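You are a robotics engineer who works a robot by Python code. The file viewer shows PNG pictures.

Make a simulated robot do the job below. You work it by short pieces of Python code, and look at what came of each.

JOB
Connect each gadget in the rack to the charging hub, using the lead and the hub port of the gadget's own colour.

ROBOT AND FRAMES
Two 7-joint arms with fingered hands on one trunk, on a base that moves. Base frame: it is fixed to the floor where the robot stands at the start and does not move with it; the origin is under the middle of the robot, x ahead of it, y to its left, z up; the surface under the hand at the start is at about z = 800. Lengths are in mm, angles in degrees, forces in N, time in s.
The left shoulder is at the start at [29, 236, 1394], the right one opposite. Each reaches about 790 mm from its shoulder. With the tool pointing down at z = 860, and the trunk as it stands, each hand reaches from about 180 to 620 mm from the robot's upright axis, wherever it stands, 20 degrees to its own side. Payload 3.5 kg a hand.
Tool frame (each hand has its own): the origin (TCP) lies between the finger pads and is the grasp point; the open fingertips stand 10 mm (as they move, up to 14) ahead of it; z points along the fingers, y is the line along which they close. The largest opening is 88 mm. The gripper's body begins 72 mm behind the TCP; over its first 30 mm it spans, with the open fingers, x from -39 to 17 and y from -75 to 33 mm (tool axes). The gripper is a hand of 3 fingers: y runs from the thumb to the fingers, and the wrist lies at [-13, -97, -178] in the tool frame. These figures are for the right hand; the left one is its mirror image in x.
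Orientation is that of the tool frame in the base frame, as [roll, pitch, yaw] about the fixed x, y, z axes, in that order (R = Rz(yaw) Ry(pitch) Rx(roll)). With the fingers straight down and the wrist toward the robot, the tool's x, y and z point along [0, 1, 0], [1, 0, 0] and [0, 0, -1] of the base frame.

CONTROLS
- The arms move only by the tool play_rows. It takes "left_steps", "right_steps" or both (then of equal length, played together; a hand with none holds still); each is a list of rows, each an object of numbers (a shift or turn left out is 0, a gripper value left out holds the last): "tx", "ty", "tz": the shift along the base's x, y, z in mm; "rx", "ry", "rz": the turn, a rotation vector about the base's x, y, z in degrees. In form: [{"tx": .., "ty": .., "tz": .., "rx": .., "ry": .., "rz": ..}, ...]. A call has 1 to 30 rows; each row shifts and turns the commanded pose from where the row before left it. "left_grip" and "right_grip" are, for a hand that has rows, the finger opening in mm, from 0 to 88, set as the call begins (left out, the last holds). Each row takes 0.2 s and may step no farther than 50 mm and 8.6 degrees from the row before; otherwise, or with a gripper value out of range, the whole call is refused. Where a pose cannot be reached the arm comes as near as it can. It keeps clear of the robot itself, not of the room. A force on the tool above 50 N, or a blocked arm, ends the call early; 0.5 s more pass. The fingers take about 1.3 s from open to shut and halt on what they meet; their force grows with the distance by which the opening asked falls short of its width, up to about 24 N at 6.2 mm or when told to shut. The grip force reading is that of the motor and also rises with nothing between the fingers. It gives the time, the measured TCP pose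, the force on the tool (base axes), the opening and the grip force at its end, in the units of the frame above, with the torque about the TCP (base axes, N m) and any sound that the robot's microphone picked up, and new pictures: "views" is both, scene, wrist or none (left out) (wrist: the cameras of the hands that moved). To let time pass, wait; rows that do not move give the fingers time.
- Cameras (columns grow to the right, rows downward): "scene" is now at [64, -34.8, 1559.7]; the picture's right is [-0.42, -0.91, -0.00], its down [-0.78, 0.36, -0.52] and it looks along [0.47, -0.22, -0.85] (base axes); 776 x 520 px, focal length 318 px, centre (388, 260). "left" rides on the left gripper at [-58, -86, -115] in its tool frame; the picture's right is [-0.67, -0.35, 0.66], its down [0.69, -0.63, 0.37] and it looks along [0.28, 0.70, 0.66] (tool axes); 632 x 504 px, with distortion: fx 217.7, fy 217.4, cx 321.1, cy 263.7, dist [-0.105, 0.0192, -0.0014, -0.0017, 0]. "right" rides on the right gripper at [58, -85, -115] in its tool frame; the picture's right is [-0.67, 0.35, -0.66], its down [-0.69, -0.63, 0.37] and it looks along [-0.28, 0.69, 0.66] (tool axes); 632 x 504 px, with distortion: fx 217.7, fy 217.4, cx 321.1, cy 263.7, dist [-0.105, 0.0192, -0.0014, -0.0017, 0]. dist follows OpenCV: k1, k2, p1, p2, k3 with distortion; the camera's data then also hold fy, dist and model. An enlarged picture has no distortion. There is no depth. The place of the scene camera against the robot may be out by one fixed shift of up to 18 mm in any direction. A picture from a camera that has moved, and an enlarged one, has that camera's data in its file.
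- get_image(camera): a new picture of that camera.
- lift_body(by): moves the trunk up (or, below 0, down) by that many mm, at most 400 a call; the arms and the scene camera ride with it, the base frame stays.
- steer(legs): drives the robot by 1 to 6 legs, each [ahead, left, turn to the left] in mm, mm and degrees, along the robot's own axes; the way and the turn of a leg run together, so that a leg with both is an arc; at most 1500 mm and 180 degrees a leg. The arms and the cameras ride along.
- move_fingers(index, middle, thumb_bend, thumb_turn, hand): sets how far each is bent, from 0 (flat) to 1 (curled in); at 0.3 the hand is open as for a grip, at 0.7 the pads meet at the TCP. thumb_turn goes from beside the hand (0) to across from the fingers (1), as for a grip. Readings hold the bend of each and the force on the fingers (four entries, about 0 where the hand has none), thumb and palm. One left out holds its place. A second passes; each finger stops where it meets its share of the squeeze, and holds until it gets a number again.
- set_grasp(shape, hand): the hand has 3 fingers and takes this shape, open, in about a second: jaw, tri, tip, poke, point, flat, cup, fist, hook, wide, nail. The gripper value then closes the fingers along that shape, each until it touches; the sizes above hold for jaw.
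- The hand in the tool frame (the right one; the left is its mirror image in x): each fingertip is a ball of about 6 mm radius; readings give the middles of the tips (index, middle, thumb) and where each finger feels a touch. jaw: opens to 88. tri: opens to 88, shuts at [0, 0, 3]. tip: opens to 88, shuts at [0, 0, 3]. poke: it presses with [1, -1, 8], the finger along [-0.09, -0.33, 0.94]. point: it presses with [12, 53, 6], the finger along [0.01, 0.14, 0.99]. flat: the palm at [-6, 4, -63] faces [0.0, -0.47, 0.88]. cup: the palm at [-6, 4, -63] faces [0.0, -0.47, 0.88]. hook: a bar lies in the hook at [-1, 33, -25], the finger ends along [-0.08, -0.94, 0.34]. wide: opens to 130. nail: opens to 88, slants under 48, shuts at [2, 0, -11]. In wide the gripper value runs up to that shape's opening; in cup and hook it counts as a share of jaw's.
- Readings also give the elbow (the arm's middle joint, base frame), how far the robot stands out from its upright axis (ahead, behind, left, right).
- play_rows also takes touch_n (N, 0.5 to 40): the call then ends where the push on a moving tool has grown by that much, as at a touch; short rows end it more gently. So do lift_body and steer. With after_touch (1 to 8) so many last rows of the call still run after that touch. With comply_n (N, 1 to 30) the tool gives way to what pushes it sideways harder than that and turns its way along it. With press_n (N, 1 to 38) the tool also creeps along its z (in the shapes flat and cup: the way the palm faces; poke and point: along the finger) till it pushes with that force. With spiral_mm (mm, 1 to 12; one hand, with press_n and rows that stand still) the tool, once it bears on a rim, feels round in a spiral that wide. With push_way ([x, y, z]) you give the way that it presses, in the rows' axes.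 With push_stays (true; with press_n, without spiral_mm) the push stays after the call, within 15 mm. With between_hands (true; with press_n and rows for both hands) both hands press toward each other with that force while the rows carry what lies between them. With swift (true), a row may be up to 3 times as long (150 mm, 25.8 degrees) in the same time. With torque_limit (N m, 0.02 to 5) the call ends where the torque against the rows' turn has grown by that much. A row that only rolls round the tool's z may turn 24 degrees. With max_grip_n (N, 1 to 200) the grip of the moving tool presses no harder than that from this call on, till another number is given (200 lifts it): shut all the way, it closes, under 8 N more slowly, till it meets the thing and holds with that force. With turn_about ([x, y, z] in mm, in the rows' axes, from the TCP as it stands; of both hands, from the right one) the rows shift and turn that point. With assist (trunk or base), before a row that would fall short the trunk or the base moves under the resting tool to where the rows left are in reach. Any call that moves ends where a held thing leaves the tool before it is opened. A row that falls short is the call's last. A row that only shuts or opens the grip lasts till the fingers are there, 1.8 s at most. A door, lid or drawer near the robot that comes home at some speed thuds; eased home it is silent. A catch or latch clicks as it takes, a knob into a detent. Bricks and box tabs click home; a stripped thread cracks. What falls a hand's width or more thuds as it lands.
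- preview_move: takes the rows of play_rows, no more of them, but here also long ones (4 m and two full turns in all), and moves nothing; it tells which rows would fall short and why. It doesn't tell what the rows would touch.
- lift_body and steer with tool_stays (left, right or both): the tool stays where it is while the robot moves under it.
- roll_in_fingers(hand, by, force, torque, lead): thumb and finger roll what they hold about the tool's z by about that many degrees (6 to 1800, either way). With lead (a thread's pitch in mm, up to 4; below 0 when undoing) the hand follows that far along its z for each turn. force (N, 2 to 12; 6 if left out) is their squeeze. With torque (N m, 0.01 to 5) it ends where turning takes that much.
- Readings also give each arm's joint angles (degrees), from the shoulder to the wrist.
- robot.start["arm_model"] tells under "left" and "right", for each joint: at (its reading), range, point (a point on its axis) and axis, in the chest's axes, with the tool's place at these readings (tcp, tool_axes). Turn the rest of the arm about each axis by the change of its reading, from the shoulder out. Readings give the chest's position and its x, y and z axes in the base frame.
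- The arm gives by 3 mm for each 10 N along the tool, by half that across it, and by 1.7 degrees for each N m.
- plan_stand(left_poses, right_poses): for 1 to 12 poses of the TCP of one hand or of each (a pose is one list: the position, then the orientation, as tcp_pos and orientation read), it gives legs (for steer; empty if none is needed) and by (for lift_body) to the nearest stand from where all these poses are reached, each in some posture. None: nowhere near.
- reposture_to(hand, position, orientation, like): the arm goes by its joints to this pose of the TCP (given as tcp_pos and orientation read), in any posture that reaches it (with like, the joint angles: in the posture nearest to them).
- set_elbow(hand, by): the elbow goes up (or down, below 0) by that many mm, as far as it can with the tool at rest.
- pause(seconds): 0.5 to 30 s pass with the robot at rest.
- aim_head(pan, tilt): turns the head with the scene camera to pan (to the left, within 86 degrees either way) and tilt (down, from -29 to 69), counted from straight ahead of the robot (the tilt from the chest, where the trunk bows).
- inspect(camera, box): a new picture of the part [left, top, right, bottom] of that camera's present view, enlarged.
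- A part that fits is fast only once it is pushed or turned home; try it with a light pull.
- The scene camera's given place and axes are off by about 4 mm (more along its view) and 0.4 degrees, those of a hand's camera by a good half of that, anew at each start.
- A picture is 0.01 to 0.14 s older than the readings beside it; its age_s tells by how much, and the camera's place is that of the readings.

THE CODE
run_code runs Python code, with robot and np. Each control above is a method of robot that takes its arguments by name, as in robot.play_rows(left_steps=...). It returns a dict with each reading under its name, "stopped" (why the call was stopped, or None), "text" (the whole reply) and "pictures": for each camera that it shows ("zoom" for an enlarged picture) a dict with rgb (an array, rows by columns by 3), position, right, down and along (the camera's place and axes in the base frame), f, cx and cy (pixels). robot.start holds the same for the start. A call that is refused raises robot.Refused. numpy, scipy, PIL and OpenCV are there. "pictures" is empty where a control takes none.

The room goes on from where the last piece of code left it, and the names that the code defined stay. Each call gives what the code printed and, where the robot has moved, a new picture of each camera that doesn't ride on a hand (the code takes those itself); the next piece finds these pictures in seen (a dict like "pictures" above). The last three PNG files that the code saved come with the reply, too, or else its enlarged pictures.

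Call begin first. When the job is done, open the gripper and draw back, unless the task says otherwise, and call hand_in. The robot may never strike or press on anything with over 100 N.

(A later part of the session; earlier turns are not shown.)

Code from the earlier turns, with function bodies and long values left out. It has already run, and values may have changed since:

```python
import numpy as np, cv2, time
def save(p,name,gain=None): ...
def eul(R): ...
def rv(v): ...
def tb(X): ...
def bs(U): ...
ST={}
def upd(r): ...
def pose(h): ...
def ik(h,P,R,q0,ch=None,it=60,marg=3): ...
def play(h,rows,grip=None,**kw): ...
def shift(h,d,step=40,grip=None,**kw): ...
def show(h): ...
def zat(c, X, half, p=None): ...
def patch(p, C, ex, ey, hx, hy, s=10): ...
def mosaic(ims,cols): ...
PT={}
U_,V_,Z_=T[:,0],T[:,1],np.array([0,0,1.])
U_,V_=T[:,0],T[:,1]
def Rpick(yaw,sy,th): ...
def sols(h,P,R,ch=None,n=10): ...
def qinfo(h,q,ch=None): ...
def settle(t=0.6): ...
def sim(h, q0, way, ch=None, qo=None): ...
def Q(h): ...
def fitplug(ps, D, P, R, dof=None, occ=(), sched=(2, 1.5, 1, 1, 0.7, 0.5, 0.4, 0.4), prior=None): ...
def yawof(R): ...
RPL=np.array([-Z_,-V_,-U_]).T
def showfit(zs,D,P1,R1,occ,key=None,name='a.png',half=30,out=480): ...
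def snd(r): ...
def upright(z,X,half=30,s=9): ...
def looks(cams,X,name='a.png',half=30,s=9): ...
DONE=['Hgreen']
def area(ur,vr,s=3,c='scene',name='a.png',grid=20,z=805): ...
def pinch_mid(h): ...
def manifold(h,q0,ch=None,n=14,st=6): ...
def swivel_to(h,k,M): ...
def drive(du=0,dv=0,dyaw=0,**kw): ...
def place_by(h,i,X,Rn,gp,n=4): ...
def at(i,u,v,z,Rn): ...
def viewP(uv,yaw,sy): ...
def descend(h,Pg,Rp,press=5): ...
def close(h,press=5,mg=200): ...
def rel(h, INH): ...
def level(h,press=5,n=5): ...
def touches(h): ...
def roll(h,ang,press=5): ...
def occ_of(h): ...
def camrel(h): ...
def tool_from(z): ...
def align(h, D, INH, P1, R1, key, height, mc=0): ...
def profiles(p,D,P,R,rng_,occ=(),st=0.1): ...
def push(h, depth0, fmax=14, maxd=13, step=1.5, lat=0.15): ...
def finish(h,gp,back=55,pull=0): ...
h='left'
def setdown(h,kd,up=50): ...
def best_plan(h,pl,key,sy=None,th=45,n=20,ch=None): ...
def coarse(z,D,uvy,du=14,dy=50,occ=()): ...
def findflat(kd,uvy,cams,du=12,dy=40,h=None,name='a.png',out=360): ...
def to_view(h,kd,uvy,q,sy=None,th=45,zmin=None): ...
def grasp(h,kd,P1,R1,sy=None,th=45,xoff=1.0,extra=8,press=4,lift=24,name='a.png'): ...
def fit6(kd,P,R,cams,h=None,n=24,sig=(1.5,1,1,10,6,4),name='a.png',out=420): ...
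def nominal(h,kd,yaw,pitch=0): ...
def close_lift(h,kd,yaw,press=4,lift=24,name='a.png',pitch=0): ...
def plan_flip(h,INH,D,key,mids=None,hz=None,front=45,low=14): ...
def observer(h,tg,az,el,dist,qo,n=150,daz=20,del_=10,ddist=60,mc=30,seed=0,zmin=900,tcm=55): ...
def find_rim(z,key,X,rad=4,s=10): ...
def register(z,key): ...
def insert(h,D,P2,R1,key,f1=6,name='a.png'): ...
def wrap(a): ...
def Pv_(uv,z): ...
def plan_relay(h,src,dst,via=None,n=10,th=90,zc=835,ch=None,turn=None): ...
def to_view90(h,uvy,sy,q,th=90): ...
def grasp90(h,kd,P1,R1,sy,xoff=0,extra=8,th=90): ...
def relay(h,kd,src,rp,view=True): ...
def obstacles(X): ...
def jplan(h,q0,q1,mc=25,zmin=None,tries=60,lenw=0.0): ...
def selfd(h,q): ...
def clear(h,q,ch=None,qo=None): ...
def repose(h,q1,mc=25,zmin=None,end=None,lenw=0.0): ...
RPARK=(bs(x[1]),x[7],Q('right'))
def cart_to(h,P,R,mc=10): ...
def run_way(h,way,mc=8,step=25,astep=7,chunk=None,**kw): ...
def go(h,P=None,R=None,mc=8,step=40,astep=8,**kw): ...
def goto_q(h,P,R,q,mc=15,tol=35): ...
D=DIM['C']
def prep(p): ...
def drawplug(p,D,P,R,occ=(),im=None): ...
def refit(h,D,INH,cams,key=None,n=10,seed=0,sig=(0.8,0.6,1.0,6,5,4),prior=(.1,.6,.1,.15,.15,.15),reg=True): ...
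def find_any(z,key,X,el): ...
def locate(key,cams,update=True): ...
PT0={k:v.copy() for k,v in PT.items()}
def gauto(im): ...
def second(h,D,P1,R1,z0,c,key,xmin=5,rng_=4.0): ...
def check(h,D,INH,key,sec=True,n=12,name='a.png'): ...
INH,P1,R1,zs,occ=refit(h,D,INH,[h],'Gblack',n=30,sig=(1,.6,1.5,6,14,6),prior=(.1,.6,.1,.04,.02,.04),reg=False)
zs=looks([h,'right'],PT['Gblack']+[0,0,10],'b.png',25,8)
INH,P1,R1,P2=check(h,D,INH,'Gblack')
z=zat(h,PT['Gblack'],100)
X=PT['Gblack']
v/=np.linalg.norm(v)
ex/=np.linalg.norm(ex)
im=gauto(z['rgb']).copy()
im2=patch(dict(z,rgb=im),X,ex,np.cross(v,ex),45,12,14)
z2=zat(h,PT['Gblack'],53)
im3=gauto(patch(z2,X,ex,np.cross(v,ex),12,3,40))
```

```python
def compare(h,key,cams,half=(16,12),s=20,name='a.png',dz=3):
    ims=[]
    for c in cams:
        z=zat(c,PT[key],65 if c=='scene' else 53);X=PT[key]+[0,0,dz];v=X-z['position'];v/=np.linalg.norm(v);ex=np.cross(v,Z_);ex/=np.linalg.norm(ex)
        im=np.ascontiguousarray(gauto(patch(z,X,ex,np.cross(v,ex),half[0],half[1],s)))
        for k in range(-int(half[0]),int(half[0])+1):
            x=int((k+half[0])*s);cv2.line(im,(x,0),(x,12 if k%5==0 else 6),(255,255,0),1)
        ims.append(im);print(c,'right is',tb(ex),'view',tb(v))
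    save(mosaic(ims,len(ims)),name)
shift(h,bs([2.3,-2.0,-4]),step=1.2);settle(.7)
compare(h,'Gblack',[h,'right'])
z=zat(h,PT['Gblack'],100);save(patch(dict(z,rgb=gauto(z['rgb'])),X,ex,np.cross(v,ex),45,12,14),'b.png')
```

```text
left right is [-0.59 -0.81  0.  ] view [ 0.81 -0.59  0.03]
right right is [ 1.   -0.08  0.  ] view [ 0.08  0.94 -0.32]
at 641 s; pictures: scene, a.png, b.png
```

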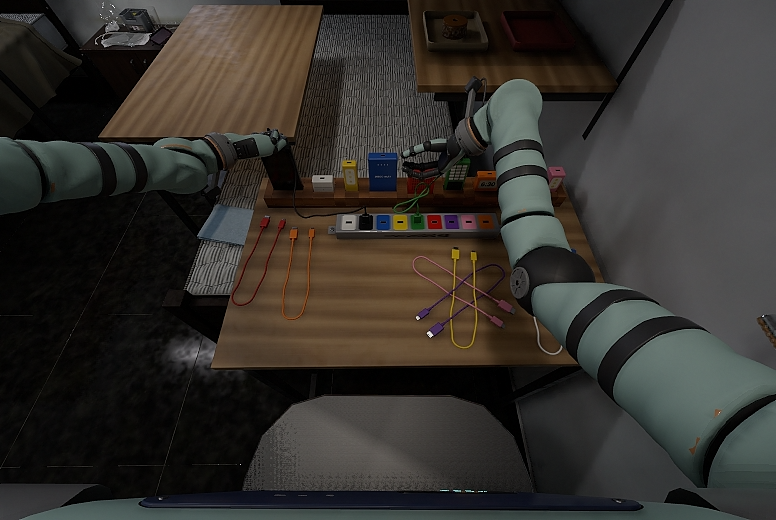

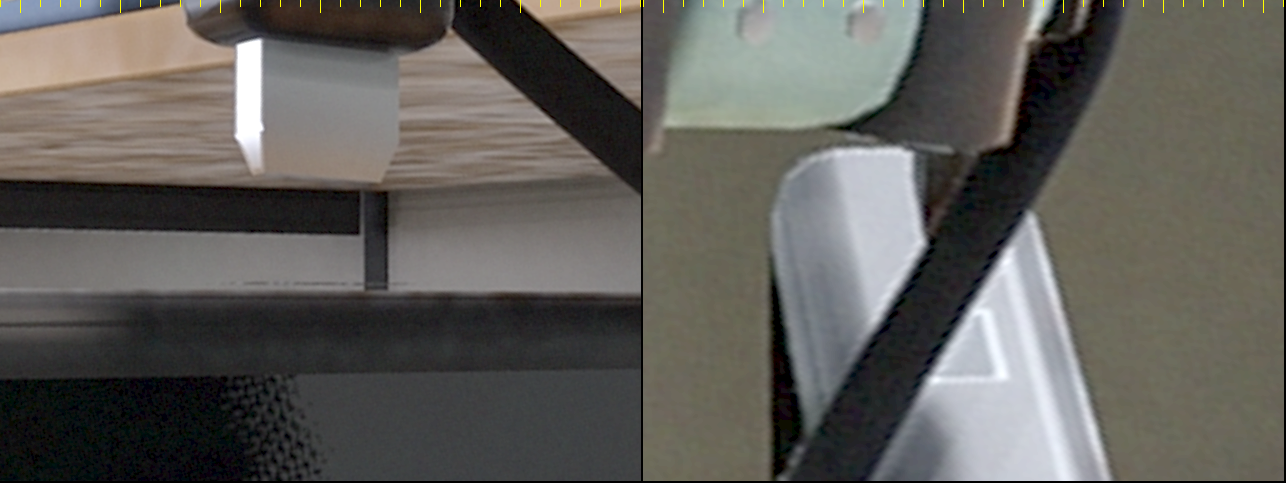

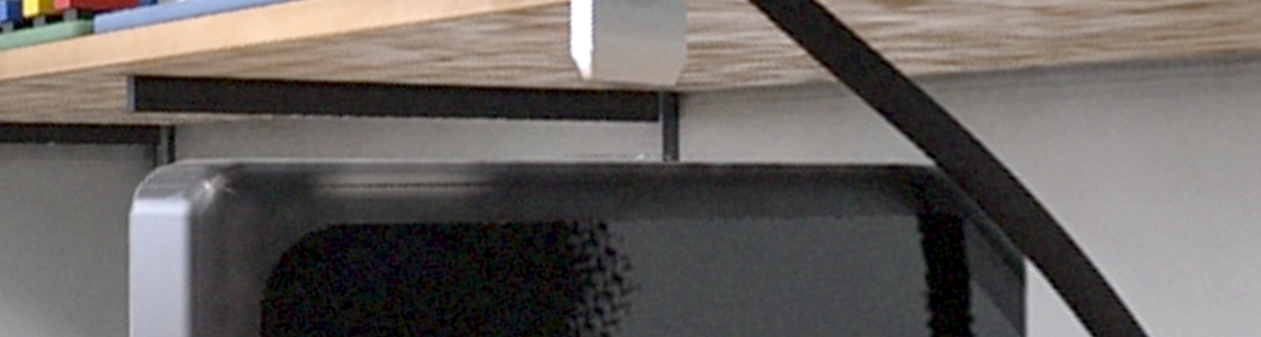

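```python
shift(h,bs([-0.2,-0.1,-3]),step=1.2)
d,sn=push(h,2.5,fmax=5,step=1.2,maxd=12,lat=0)
zs=looks([h,'right'],PT['Gblack']+[0,0,10],'a.png',22,9)
```

```text
1.3:[0.1, -0.2, -0.0] 0.1:[0.3, -0.4, 1.5] -1.1:[0.2, 0.1, 1.9] -2.3:[0.0, -0.2, 3.5] -3.5:[-0.1, 0.3, 3.1] -4.7:[-0.2, -0.0, 4.9] -5.9:[0.2, 0.1, 6.5] [] w 7.3 22.4
at 650 s; pictures: scene, a.png
```

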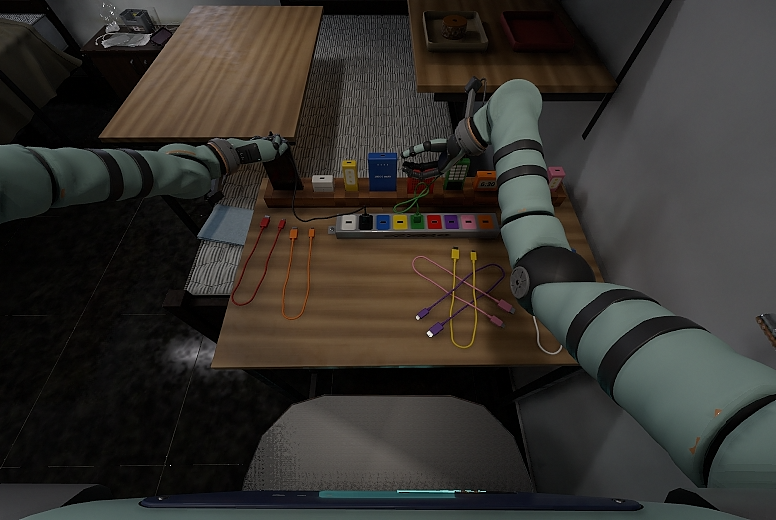

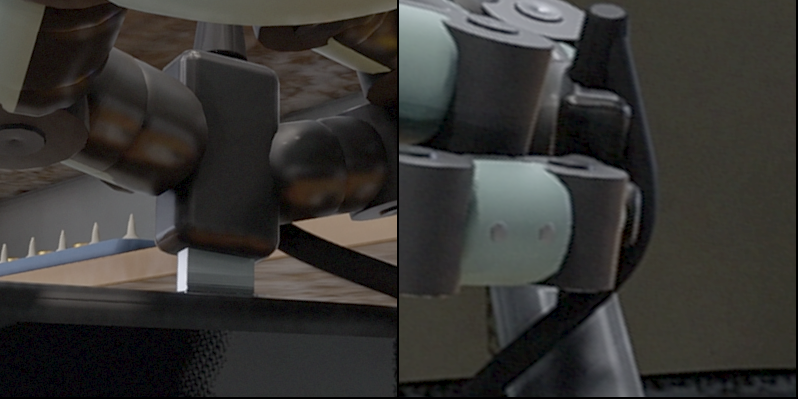

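```python
d,sn=push(h,d,fmax=12,maxd=22,step=1.3)
zs=looks([h,'right'],PT['Gblack']+[0,0,10],'a.png',22,9)
```

```text
-7.2:[-0.0, -0.2, 7.9] -8.5:[0.4, 0.7, 9.6] -9.8:[0.7, -1.0, 11.9] -11.1:[0.8, -0.8, 12.3] [] w 7.2 24.1
at 653 s; pictures: scene, a.png
```

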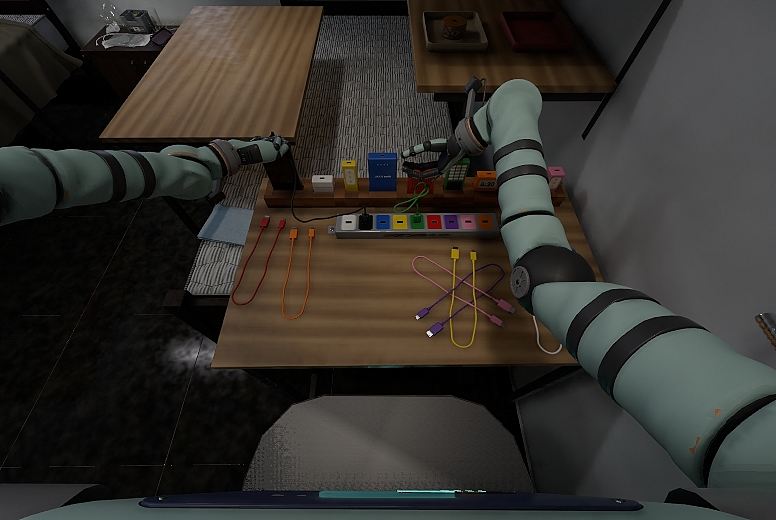

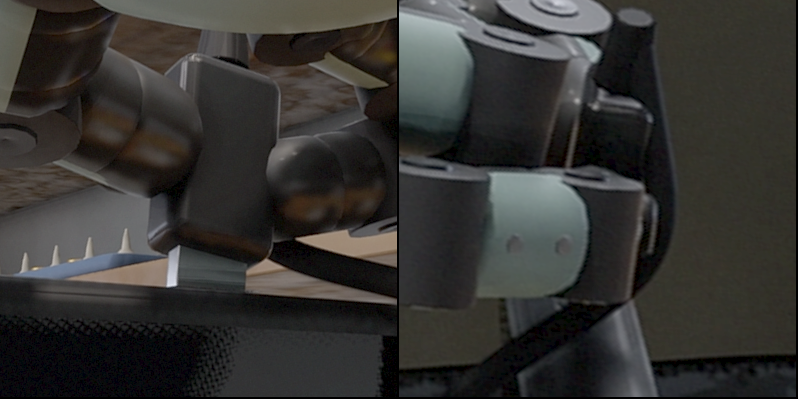

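```python
r=play(h,[dict(tz=1.0)]*4+[{}]*2);d+=4;print(tb(r['left_mean force']))
def seated_fit(h,D,INH,key,n=20):
    Ph,Rh=pose(h);z=zat(h,PT[key]+[0,0,12],53);z['zmin']=PT[key][2]+1.0;occ=occ_of(h);Pt,Rt=tool_from(z);occ=[(Pt+Rt@((c-Ph)@Rh),r) for c,r in occ]
    tp=Pt+np.array(ST[h+'_fingertips'])[[0,2]]@Rt.T;rg=np.random.default_rng(0);best=[]
    off=np.array(rel(h,INH));P0=tp.mean(0)-RPL@np.array([0,0,1.5])
    for i in range(n):
        dd=rg.normal(0,1,6)*(1.5,.6,1,5,6,6)*(i>0);P1,R1,s=fitplug([z],D,P0+RPL@dd[:3],RPL@rv(dd[3:]),occ=occ,prior=(.1,1,.1,.1,.05,.05),sched=(1.5,1,1,.7,.5,.4,.4));best.append((s,P1,R1))
    best.sort(key=lambda x:-x[0]);s,P1,R1=best[0];up=-tb(R1[:,0])
    print('seated: score %.2f'%s,'lean u %.1f v %.1f'%(np.degrees(up[0]),np.degrees(up[1])),'twist %.1f'%eul(RPL.T@R1)[0],'tip-port',tb(P1+R1[:,0]*(D['L']/2+D['l'])-PT[key]))
    X=PT[key]+[0,0,12];v=X-z['position'];v/=np.linalg.norm(v);ex=np.cross(v,Z_);ex/=np.linalg.norm(ex)
    return P1,R1,patch(dict(z,rgb=drawplug(z,D,P1,R1,occ)),X,ex,np.cross(v,ex),22,22,9)
P1,R1,i1=seated_fit(h,D,INH,'Gblack')
dd=bs([-0.4,0.6,0]);r=play(h,[dict(tx=dd[0],ty=dd[1])]*3+[{}]*3);print(tb(r['left_mean force']))
P1,R1,i2=seated_fit(h,D,INH,'Gblack')
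save(mosaic([i1,i2,upright(zat('right',PT['Gblack'],53),PT['Gblack']+[0,0,12],22,9)],3),'a.png')
```

```text
[ 0.27 -0.57  6.44]
seated: score 0.90 lean u 3.3 v -5.4 twist 6.2 tip-port [-2.19 -0.46 -3.52]
[ 0.73 -1.64  5.56]
seated: score 0.93 lean u 6.9 v -7.6 twist 0.2 tip-port [-3.17  0.94 -3.49]
at 656 s; pictures: scene, a.png
```

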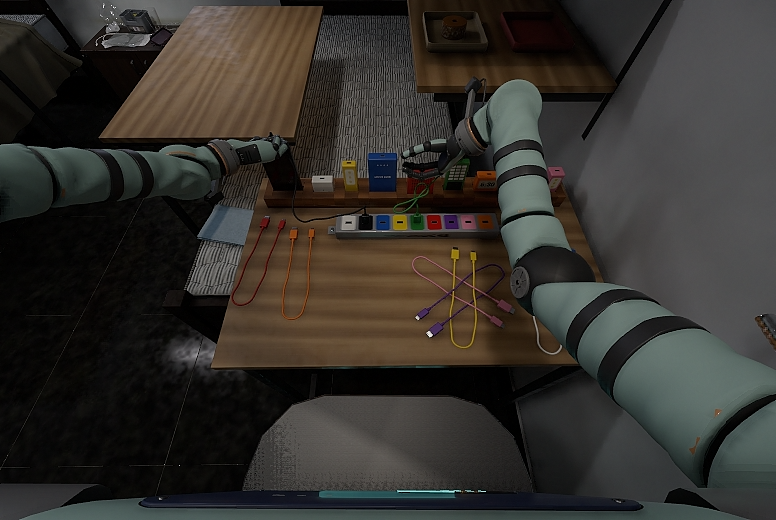

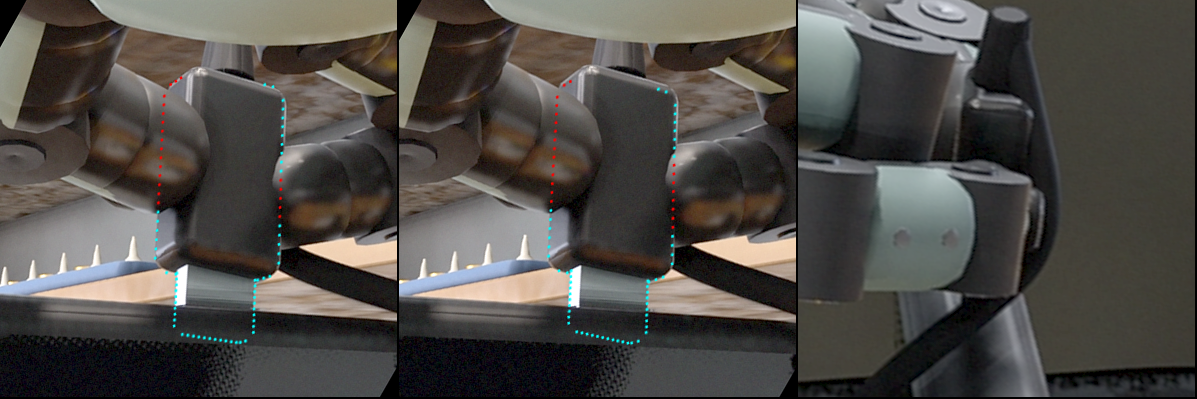

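```python
def lean(h,key,du,dv,n=4):
    # turn about the port mouth so that the plug's top moves by these angles toward +u, +v
    w=(V_*du-U_*dv)/n;piv=PT[key]+[0,0,3]-pose(h)[0]
    r=play(h,[dict(rx=w[0],ry=w[1],rz=w[2])]*n+[{}]*2,turn_about=[float(x) for x in piv]);print('lean',tb(r[h+'_mean force']),snd(r));return r
lean(h,'Gblack',-4,6)
d,sn=push(h,d,fmax=13,maxd=24,step=1.3,lat=0.3)
P1,R1,i2=seated_fit(h,D,INH,'Gblack')
save(mosaic([i2,upright(zat('right',PT['Gblack'],53),PT['Gblack']+[0,0,12],22,9)],2),'a.png')
```

```text
lean [-0.17 -0.42  5.74] []
-8.4:[0.2, -1.6, 8.5] -9.7:[0.7, -1.4, 11.3] -11.0:[0.8, -1.2, 13.0] -12.3:[0.8, 0.0, 14.7] [] w 6.8 23.7
seated: score 0.90 lean u 4.9 v -6.0 twist -0.2 tip-port [-1.35  0.09 -3.79]
at 661 s; pictures: scene, a.png
```

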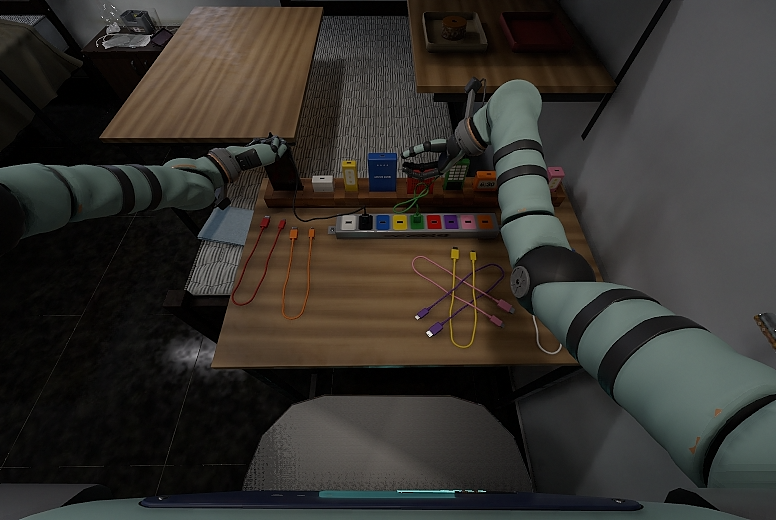

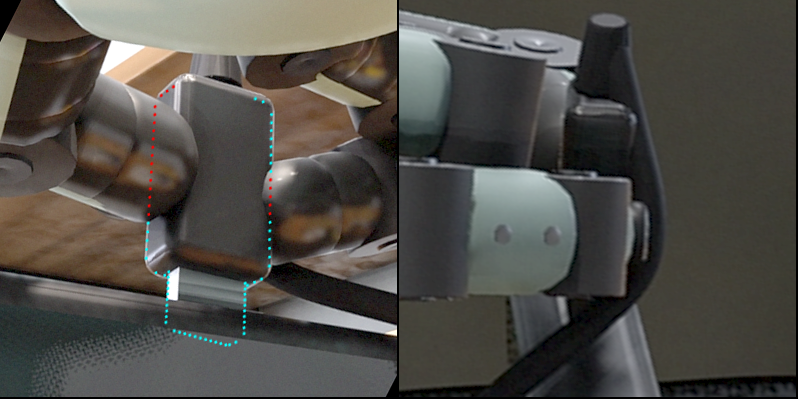

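```python
lean(h,'Gblack',-1,3)
d,sn=push(h,d,fmax=20,maxd=26,step=1.2,lat=0.3);print(touches(h))
P1,R1,i2=seated_fit(h,D,INH,'Gblack')
save(mosaic([i2,upright(zat('right',PT['Gblack'],53),PT['Gblack']+[0,0,12],22,9)],2),'a.png')
```

```text
lean [ 0.72 -0.27 13.02] []
-13.5:[0.5, -0.4, 16.6] -14.7:[1.0, -1.6, 12.1] ['heard: snap'] w 7.2 23.9
[([759.3, 239.5, 969.2], [-0.2, 2.2, -1.4]), None, ([759.0, 252.6, 970.9], [-0.1, -3.5, -1.9])]
seated: score 0.93 lean u 1.3 v -5.7 twist -1.7 tip-port [-0.87  0.53 -6.19]
at 664 s; pictures: scene, a.png
```

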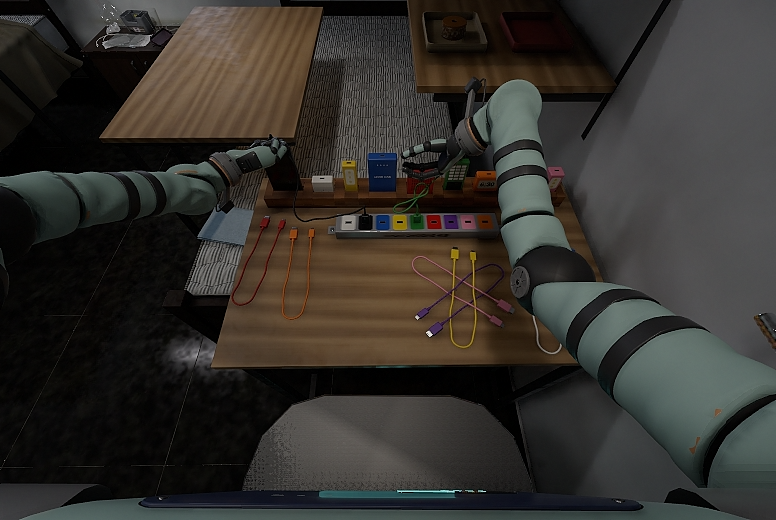

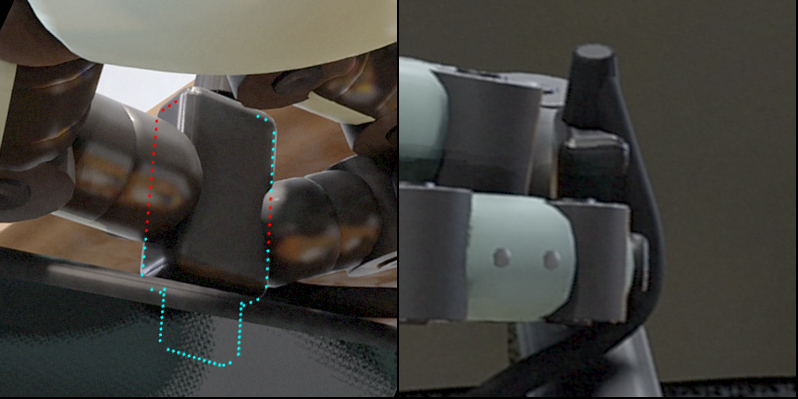

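```python
import inspect as _i
h='left'
Ph,Rh=pose(h);print(tb(Ph),tb(Rh[:,2]),tb(Rh[:,1]))
zs=looks([h,'right'],PT['Gblack']+[0,0,10],'a.png',45,5)
touches(h)
```

```text
[770.41 247.03 967.7 ] [ 0.98 -0.06 -0.2 ] [-0.02 -0.98  0.21]
at 664 s; pictures: a.png
```

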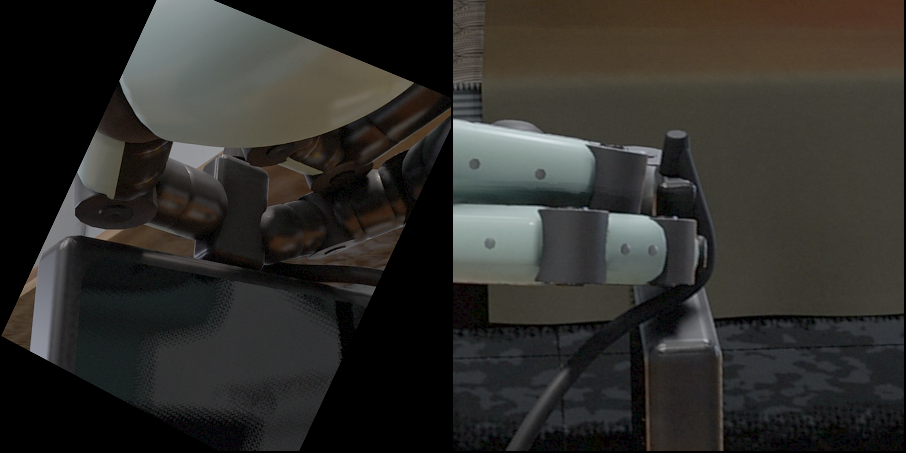

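```python
finish('left',22,back=40);DONE.append('Gblack')
zs=looks([h,'right'],PT['Gblack']+[0,0,10],'a.png',45,5)
print(tb(pose(h)[0]));touches(h)
```

```text
home 14.71 []
eased -1.35
[]
[730.95 249.59 978.5 ]
at 674 s; pictures: scene, a.png
```

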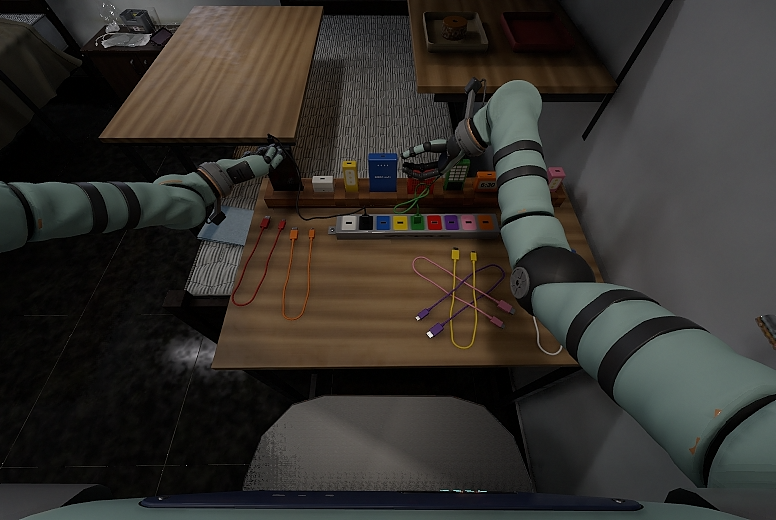

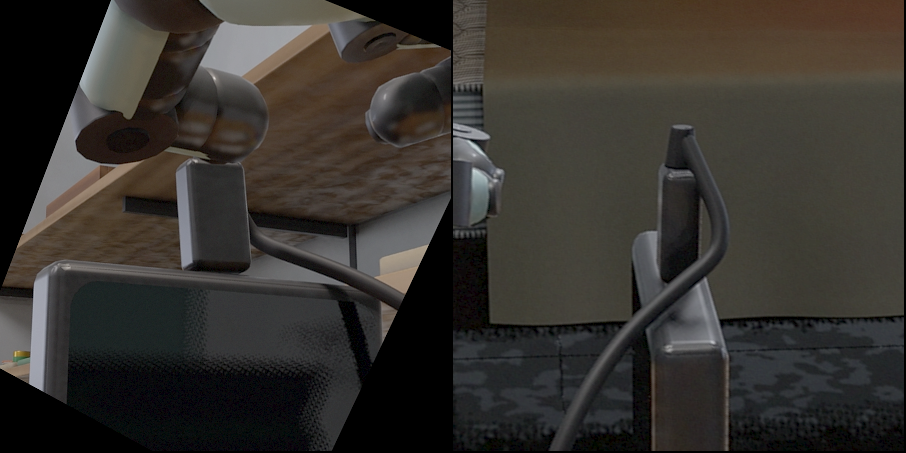

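```python
Ph,Rh=pose('left');go('left',Ph+bs([-70,0,40]),Rh)
import types
fs=[(k,v) for k,v in globals().items() if isinstance(v,types.FunctionType)]
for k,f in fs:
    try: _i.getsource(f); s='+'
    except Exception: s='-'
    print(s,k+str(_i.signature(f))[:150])
```

```text
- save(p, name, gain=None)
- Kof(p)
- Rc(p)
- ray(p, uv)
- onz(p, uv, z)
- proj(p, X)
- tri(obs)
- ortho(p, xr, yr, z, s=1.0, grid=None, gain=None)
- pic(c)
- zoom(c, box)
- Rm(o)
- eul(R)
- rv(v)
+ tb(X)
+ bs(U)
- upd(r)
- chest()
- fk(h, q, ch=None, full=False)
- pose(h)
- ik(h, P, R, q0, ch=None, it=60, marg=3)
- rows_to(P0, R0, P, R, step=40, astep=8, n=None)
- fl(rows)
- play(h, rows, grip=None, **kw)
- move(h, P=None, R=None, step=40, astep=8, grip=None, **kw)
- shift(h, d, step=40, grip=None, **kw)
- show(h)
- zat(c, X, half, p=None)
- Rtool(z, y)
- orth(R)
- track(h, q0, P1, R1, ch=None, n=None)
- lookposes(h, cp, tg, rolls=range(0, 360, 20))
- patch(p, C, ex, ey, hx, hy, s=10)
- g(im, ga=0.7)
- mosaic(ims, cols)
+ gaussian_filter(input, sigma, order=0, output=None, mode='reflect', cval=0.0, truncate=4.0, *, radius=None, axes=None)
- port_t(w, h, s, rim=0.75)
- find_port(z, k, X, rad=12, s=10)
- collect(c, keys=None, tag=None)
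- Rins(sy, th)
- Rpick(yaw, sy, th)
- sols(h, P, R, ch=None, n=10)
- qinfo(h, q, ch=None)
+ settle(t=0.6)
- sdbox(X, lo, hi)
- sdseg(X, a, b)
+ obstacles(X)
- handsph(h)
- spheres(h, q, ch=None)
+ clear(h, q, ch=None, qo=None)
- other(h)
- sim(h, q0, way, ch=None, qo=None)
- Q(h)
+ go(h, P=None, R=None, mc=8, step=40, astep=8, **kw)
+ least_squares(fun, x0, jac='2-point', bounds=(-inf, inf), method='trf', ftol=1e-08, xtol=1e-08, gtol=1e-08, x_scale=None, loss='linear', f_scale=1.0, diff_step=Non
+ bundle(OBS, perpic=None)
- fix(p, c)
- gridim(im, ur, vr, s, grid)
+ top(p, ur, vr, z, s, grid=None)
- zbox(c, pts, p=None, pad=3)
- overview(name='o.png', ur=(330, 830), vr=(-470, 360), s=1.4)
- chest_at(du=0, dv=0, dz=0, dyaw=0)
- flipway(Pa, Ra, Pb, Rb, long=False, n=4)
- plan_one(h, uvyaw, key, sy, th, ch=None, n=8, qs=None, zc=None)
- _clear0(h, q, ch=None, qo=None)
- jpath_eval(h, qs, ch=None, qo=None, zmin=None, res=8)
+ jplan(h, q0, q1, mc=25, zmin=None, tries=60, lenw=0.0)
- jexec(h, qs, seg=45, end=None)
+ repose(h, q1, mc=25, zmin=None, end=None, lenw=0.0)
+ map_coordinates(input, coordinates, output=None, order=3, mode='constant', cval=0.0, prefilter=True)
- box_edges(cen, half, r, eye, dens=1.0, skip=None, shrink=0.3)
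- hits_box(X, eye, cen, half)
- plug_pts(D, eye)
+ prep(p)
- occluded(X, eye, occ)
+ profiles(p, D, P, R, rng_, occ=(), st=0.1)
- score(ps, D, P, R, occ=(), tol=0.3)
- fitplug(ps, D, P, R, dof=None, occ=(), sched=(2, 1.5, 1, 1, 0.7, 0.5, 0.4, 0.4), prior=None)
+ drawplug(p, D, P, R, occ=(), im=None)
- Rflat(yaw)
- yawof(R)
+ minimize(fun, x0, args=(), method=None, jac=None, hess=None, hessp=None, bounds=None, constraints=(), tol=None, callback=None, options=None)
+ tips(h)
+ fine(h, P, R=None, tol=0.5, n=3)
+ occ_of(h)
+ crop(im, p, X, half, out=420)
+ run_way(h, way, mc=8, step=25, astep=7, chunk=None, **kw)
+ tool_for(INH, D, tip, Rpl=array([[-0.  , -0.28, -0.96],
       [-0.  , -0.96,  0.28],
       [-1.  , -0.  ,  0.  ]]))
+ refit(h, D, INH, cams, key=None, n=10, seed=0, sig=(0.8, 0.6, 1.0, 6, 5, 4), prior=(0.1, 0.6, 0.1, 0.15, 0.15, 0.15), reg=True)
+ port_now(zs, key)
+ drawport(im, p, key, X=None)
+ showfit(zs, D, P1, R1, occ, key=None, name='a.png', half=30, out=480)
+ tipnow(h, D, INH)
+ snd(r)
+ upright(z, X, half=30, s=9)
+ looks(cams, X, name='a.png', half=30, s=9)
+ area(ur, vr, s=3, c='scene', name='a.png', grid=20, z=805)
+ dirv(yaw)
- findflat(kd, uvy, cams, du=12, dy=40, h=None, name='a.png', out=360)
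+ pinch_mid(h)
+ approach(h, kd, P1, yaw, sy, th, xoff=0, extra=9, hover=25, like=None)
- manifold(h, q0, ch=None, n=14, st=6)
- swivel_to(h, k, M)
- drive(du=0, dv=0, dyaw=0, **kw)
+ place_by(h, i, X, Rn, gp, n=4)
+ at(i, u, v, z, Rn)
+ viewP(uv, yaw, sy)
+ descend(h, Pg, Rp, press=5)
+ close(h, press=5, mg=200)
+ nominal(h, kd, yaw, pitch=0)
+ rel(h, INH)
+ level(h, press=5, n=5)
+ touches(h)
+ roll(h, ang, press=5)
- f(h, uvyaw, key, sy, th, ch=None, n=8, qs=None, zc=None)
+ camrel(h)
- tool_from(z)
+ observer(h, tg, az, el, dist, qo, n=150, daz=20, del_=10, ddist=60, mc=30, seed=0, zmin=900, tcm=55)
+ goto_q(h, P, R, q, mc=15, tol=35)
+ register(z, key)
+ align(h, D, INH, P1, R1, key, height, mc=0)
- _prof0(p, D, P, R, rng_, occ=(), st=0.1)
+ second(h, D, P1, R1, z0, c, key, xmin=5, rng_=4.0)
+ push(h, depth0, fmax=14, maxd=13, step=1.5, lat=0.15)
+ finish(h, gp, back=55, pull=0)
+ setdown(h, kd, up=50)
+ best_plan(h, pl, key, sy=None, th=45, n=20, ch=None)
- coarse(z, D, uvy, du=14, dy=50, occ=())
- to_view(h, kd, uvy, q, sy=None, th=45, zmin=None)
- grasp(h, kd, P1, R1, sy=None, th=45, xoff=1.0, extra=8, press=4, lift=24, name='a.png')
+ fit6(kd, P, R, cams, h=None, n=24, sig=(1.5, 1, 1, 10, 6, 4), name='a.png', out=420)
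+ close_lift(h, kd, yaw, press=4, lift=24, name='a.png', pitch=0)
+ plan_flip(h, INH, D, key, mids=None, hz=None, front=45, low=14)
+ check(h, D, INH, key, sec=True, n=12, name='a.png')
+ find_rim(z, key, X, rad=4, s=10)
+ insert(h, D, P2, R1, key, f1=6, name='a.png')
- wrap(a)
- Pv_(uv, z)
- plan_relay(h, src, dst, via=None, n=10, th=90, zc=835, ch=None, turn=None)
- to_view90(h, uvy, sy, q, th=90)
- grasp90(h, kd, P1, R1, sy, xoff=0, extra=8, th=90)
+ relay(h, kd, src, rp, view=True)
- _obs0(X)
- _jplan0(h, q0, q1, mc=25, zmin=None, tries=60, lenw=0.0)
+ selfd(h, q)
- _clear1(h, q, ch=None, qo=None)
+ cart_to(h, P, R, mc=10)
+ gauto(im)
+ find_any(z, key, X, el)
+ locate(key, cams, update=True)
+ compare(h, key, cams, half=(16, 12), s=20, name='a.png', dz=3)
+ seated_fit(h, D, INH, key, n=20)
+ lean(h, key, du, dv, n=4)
at 676 s; pictures: scene
```

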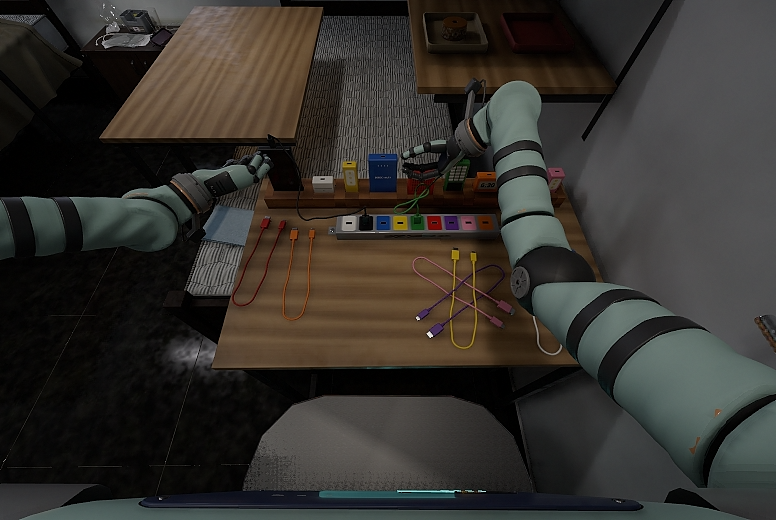

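```python
area((380,700),(-330,20),s=2.8)
```

```text
at 676 s; pictures: a.png
```

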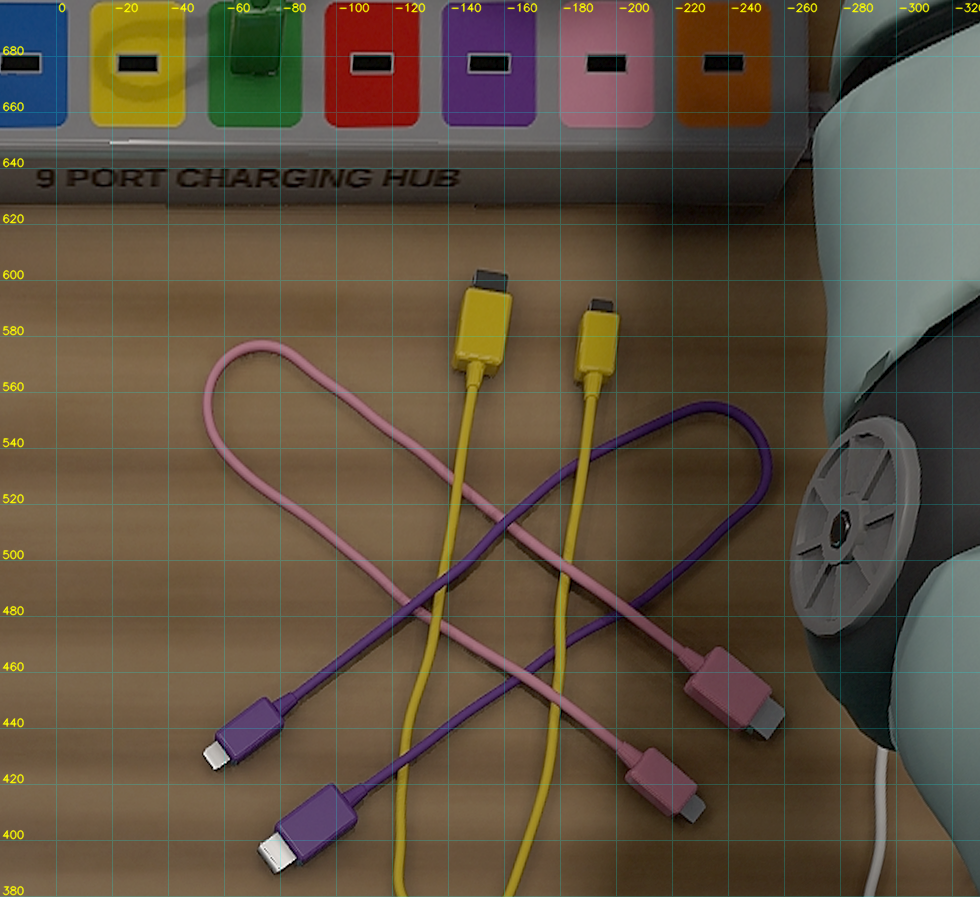

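```python
goto_q('right',*RPARK);show('right');show('left')
upd(robot.set_grasp(shape='nail',hand='right'))
area((330,700),(-470,-200),s=2.6)
```

```text
Traceback (most recent call last):
  File "code140", line 1, in <module>
    goto_q('right',*RPARK);show('right');show('left')
    ~~~~~~^^^^^^^^^^^^^^^^
  File "code116", line 29, in goto_q
    run_way(h,x[0],mc=5,step=40,astep=8)
    ~~~~~~~^^^^^^^^^^^^^^^^^^^^^^^^^^^^^
  File "code116", line 14, in run_way
    if not ok or w[0]<lim: raise Unsafe('midway %d/%d '%(i,len(rows))+str((ok,w,q.round())))
                           ^^^^^^^^^^^^^^^^^^^^^^^^^^^^^^^^^^^^^^^^^^^^^^^^^^^^^^^^^^^^^^^^^
Unsafe: midway 16/18 (True, (6.622070562177399, 'elbow-rail'), array([  49.,   31.,  -21.,   84.,   53., -115.,   91.]))
at 681 s; pictures: scene
```

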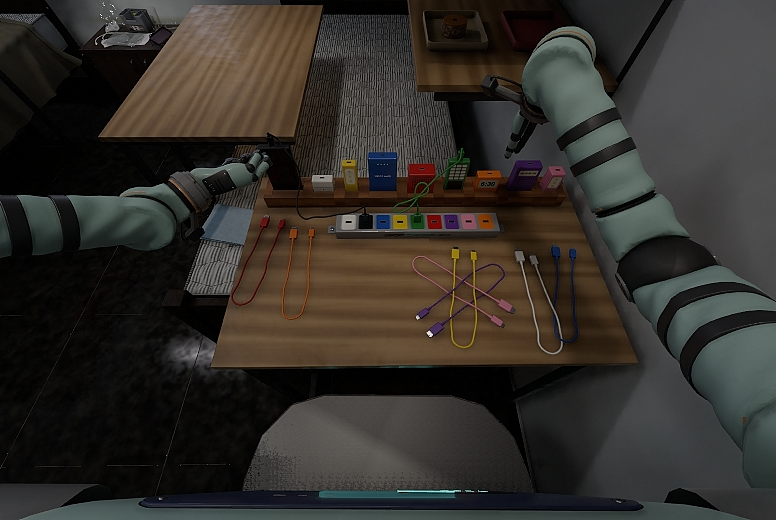

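```python
show('right');show('left');print(RPARK[2], clear('right',Q('right')),clear('right',RPARK[2]))
upd(robot.set_grasp(shape='nail',hand='right'))
area((330,700),(-470,-200),s=2.6)
```

```text
right tb [ 688.85 -234.88 1008.6 ] z [-0.06  0.14 -0.99] y [ 0.81 -0.57 -0.13] F [0.1, -0.2, -0.2] w 15.7 ff [0.0, 0.1, 0.0, 0.0, 0.0, 0.1] q [  51.   26.  -17.   80.   59. -121.   99.] elb [ 367. -323. 1089.]
left tb [ 659.51  251.56 1019.3 ] z [ 0.98 -0.06 -0.2 ] y [-0.02 -0.98  0.21] F [-0.3, -0.6, 1.0] w 23.4 ff [0.1, 0.1, 0.0, 0.0, 0.0, 0.1] q [ 62.  74. -92. 101.  78.  41. -90.] elb [ 306.  495. 1223.]
[  39.9   10.5   -3.5   97.7   37.5 -130.    83.1] (30.44453860755354, 'elbow-rail') (47.24166921907147, 'cam-forearm')
at 682 s; pictures: scene, a.png
```

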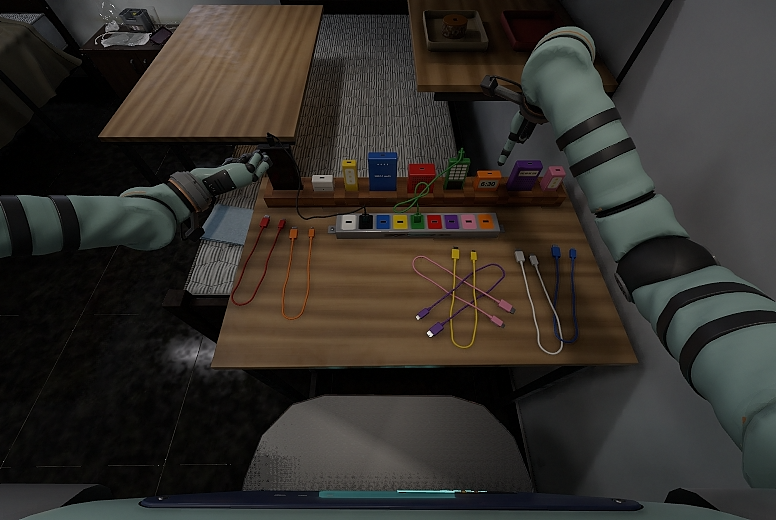

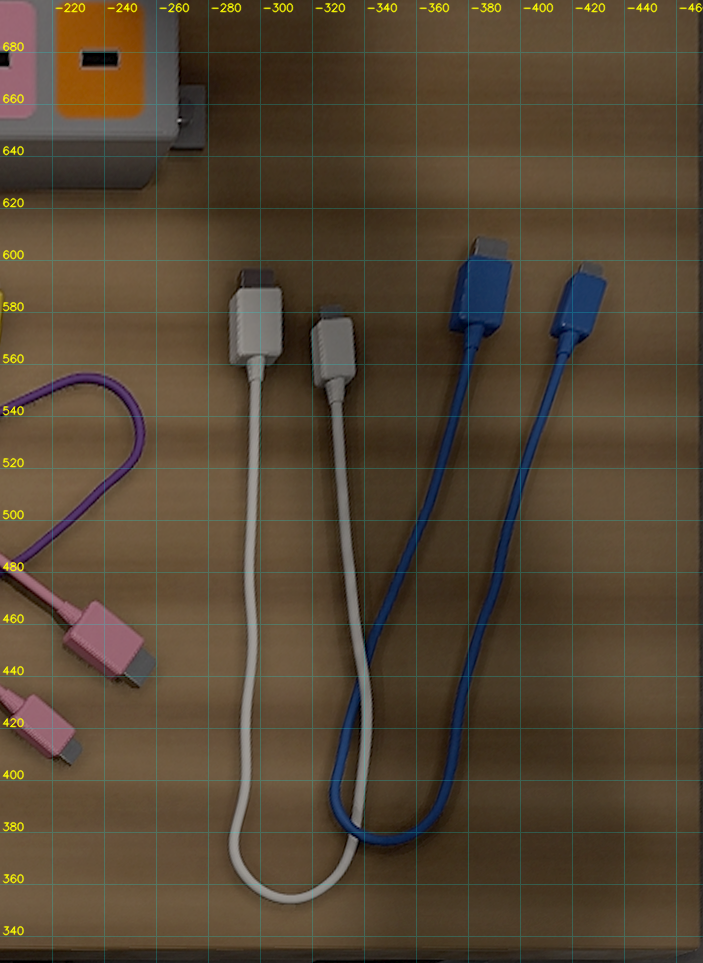

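```python
h='right'
Pw,Rw=findflat('A',(577,-298,0),['scene'],h=h,name='b.png');print(tb(Pw),yawof(Rw))
src=(*tb(Pw)[:2],yawof(Rw))
def pitched(R,a,yaw=0): return rv(Z_*yaw)@rv(-V_*a)@R
def airway(R0,pts): return [(bs(p[:3]),pitched(R0,p[3],p[4] if len(p)>4 else 0)) for p in pts]
pts=[(577,-298,870,0),(610,-280,1000,25),(620,-270,1170,60),(600,-260,1330,85),(600,40,1330,85),(590,40,1290,85),(510,50,1150,60),(460,60,1030,30),(520,90,900,10),(590,110,835,0)]
for sy in (1,-1):
    R0=Rpick(src[2],sy,90);P0=bs([src[0],src[1],820]);print('sy',sy,tb(R0[:,1]),tb(R0[:,0]))
    for q in sols(h,P0,R0,n=14):
        q=q if isinstance(q,np.ndarray) else q[0]
        s=sim(h,q,airway(R0,pts),qo=Q('left'));print(q.round(),clear(h,q),qinfo(h,q)[0],s[1],s[2],round(s[3]),s[0].round())
```

```text
found A [ 573.52 -297.93] 0.3 [0.73 0.73 0.73]
[ 573.52 -297.93  805.5 ] 0.2962132146728394
sy 1 [-0.01  1.    0.  ] [-1.   -0.01 -0.  ]
[ 50.  50. -64.  54. -81.  75.  61.] (-38.837863374839465, 'elbow-rail') 52.3893847456952 False (-90.1637676007042, 'elbow-wall') 0 [  80.   57.  -47.  124. -161.   60.  140.]
[ 42.  45. -43.  54. 127. -86. -69.] (-67.57164238831096, 'elbow-rail') 37.095854676838215 True (-80.47845411504323, 'elbow-wall') 13 [ 62.  -4. -43.  31.  93. -68. -47.]
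[  81.   44. -142.   54. -144.  -62. -115.] (33.16606205800116, 'wrist-wall') 5.1900206831022615 False (-65.43059220520166, 'elbow-wall') 0 [ 130.   99. -127.  119. -161.   -6. -169.]
[ 78.   7. 134.  54.  75. 106.  -3.] (33.15187285967903, 'wrist-wall') 12.948708250482497 False (-33.539667189894374, 'elbow-trunk') 0 [153. -20. 144. 125. 105. 121. -53.]
[  72.   50. -116.   55.  -27.   60.   46.] (32.336188289499034, 'elbow-wall') 30.939503061430827 True (-76.35152737141811, 'elbow-wall') 3 [  88.   -6. -144.   31.   11.   46.   75.]
[  43.   46.  -45.   54. -101.   85.   61.] (-66.23738406194965, 'elbow-rail') 52.09994143704465 False (-75.84594830511173, 'elbow-wall') 0 [  80.   57.  -47.  124. -161.   60.  140.]
[ 58.  53. -85.  55. -60.  67.  58.] (-4.951324799472232, 'elbow-rail') 52.583459701978484 False (-82.59996853299668, 'elbow-wall') 0 [  80.   57.  -47.  124. -161.   60.  140.]
[ 59.  53. -86.  55. -59.  67.  58.] (-2.7627695076515266, 'elbow-rail') 52.58863336505739 False (-82.16348457301501, 'elbow-wall') 0 [  80.   57.  -47.  124. -161.   60.  140.]
[  35.   26.    2.   54. -158.  115.   45.] (-5.667511621420651, 'cam-forearm') 6.34786371259716 False (-19.5765415565184, 'cam-forearm') 0 [  80.   57.  -47.  124. -161.   60.  140.]
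[ 39.  12.  32.  54. 161. 132.  24.] (-2.69095108743754, 'cam-forearm') 3.0 False (-53.83918076704448, 'elbow-trunk') 0 [ 28. -20. -12.  86. 161. 110.  79.]
[ 46.  48. -54.  54. -91.  80.  62.] (-55.04746035352497, 'elbow-rail') 52.21456199564297 False (-89.93468053950471, 'elbow-wall') 0 [  80.   57.  -47.  124. -161.   60.  140.]
[ 44.  47. -50.  54. -96.  82.  62.] (-61.606241590050686, 'elbow-rail') 52.18415261199279 False (-84.2533807460918, 'elbow-wall') 0 [  80.   57.  -47.  124. -161.   60.  140.]
[ 52.   1.  70.  54. 118. 137.   1.] (12.499326284746502, 'cam-forearm') 24.127481496811075 False (-29.50022385813932, 'elbow-trunk') 0 [153. -20. 144. 125. 105. 121. -53.]
[ 41.  44. -40.  54. 125. -88. -68.] (-68.19144510981117, 'elbow-rail') 39.15442073415042 True (-73.71441737666703, 'elbow-wall') 13 [ 62.  -5. -41.  31.  91. -69. -47.]
sy -1 [ 0.01 -1.   -0.  ] [1.   0.01 0.  ]
[  36.   26.  -34.   75.   58. -136.  167.] (20.521563073988276, 'elbow-rail') 5.329885916677597 False (22.403488970613992, 'elbow-rail') 0 [  67.  -20.  -26.   90.  -22. -130.  169.]
[  29.    5.   -3.   74.   16. -128.  137.] (52.11404058928555, 'thumb-hub') 28.01196349992709 False (68.22064853083087, 'thumb-hub') 0 [  67.  -20.  -26.   90.  -22. -130.  169.]
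[  69.   42.  -98.   75. -150.  101.  -63.] (45.93786727724944, 'elbow-rail') 13.856407232515409 False (29.84794464720676, 'elbow-wall') 0 [ 150.   53. -144.  127. -161.  101.    9.]
[  35.  -17.   32.   74.  -31. -102.  107.] (20.538927748734366, 'elbow-trunk') 5.7825674361229105 False (14.303392350455042, 'elbow-trunk') 0 [  67.  -20.  -26.   90.  -22. -130.  169.]
[  70.   42.  -99.   75. -150.  101.  -63.] (47.050172506807684, 'elbow-rail') 14.283446816590555 False (29.877027628160647, 'elbow-wall') 0 [ 150.   53. -144.  127. -161.  101.    9.]
[  36.   27.  -35.   75.   59. -136.  167.] (17.08794759078461, 'elbow-rail') 4.559619534855187 False (22.254131888035772, 'elbow-rail') 0 [  67.  -20.  -26.   90.  -22. -130.  169.]
[  31.  -10.   19.   74.  -16. -111.  116.] (33.97375634207941, 'elbow-trunk') 12.703510049888731 False (23.970639199418798, 'elbow-trunk') 0 [  67.  -20.  -26.   90.  -22. -130.  169.]
[  66.   42.  -92.   75. -156.  105.  -67.] (31.129691997537734, 'elbow-rail') 8.010490221846084 False (29.523779546379615, 'elbow-wall') 0 [ 150.   53. -144.  127. -161.  101.    9.]
[  36.  -19.   35.   75.  -34. -100.  105.] (19.13246563319025, 'elbow-trunk') 4.3323228742430295 False (14.61975291865106, 'elbow-trunk') 0 [  67.  -20.  -26.   90.  -22. -130.  169.]
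[  65.   42.  -91.   75. -158.  107.  -68.] (27.0813260055247, 'elbow-rail') 6.356743099646906 False (29.514021304663743, 'elbow-wall') 0 [ 150.   53. -144.  127. -161.  101.    9.]
[  36.   27.  -36.   75.   60. -136.  168.] (14.815679821876202, 'elbow-rail') 4.093196050388087 False (22.384488800139636, 'elbow-rail') 0 [  67.  -20.  -26.   90.  -22. -130.  169.]
at 682 s; pictures: b.png
```

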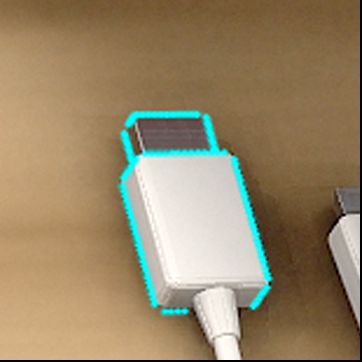

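```python
sy=-1;R0=Rpick(src[2],sy,90);P0=bs([src[0],src[1],820]);q0,ok=ik(h,P0,R0,np.array([29,5,-3,74,16,-128,137.]))
def ori(R,yaw,pit,rol): # about the plug: roll about its axis, pitch up, then yaw
    return rv(Z_*yaw)@rv(-V_*pit)@rv(U_*rol)@R
res=[]
for yaw in (0,30,60,90):
  for pit in (0,25,50):
    for rol in (-50,-25,0,25):
        zt=1290+pit*0.5
        pts=[(574,-298,870,0),(600,-280,1000,.3),(600,-270,1170,.7),(580,-250,zt,1),(560,40,zt,1),(480,50,1150,.7),(450,60,1030,.5),(520,90,900,.2),(590,110,835,0)]
        way=[(bs(p[:3]),ori(R0,yaw*p[3],pit*p[3],rol*p[3])) for p in pts]
        s=sim(h,q0,way,qo=Q('left'))
        if s[1]: res.append((min(s[2][0],2*s[3]),yaw,pit,rol,s[2],round(s[3]),s[0].round()))
res.sort(key=lambda x:-x[0])
for x in res[:8]: print(x)
print(len(res))
```

```text
0
at 682 s; pictures: none, as the robot has not moved
```

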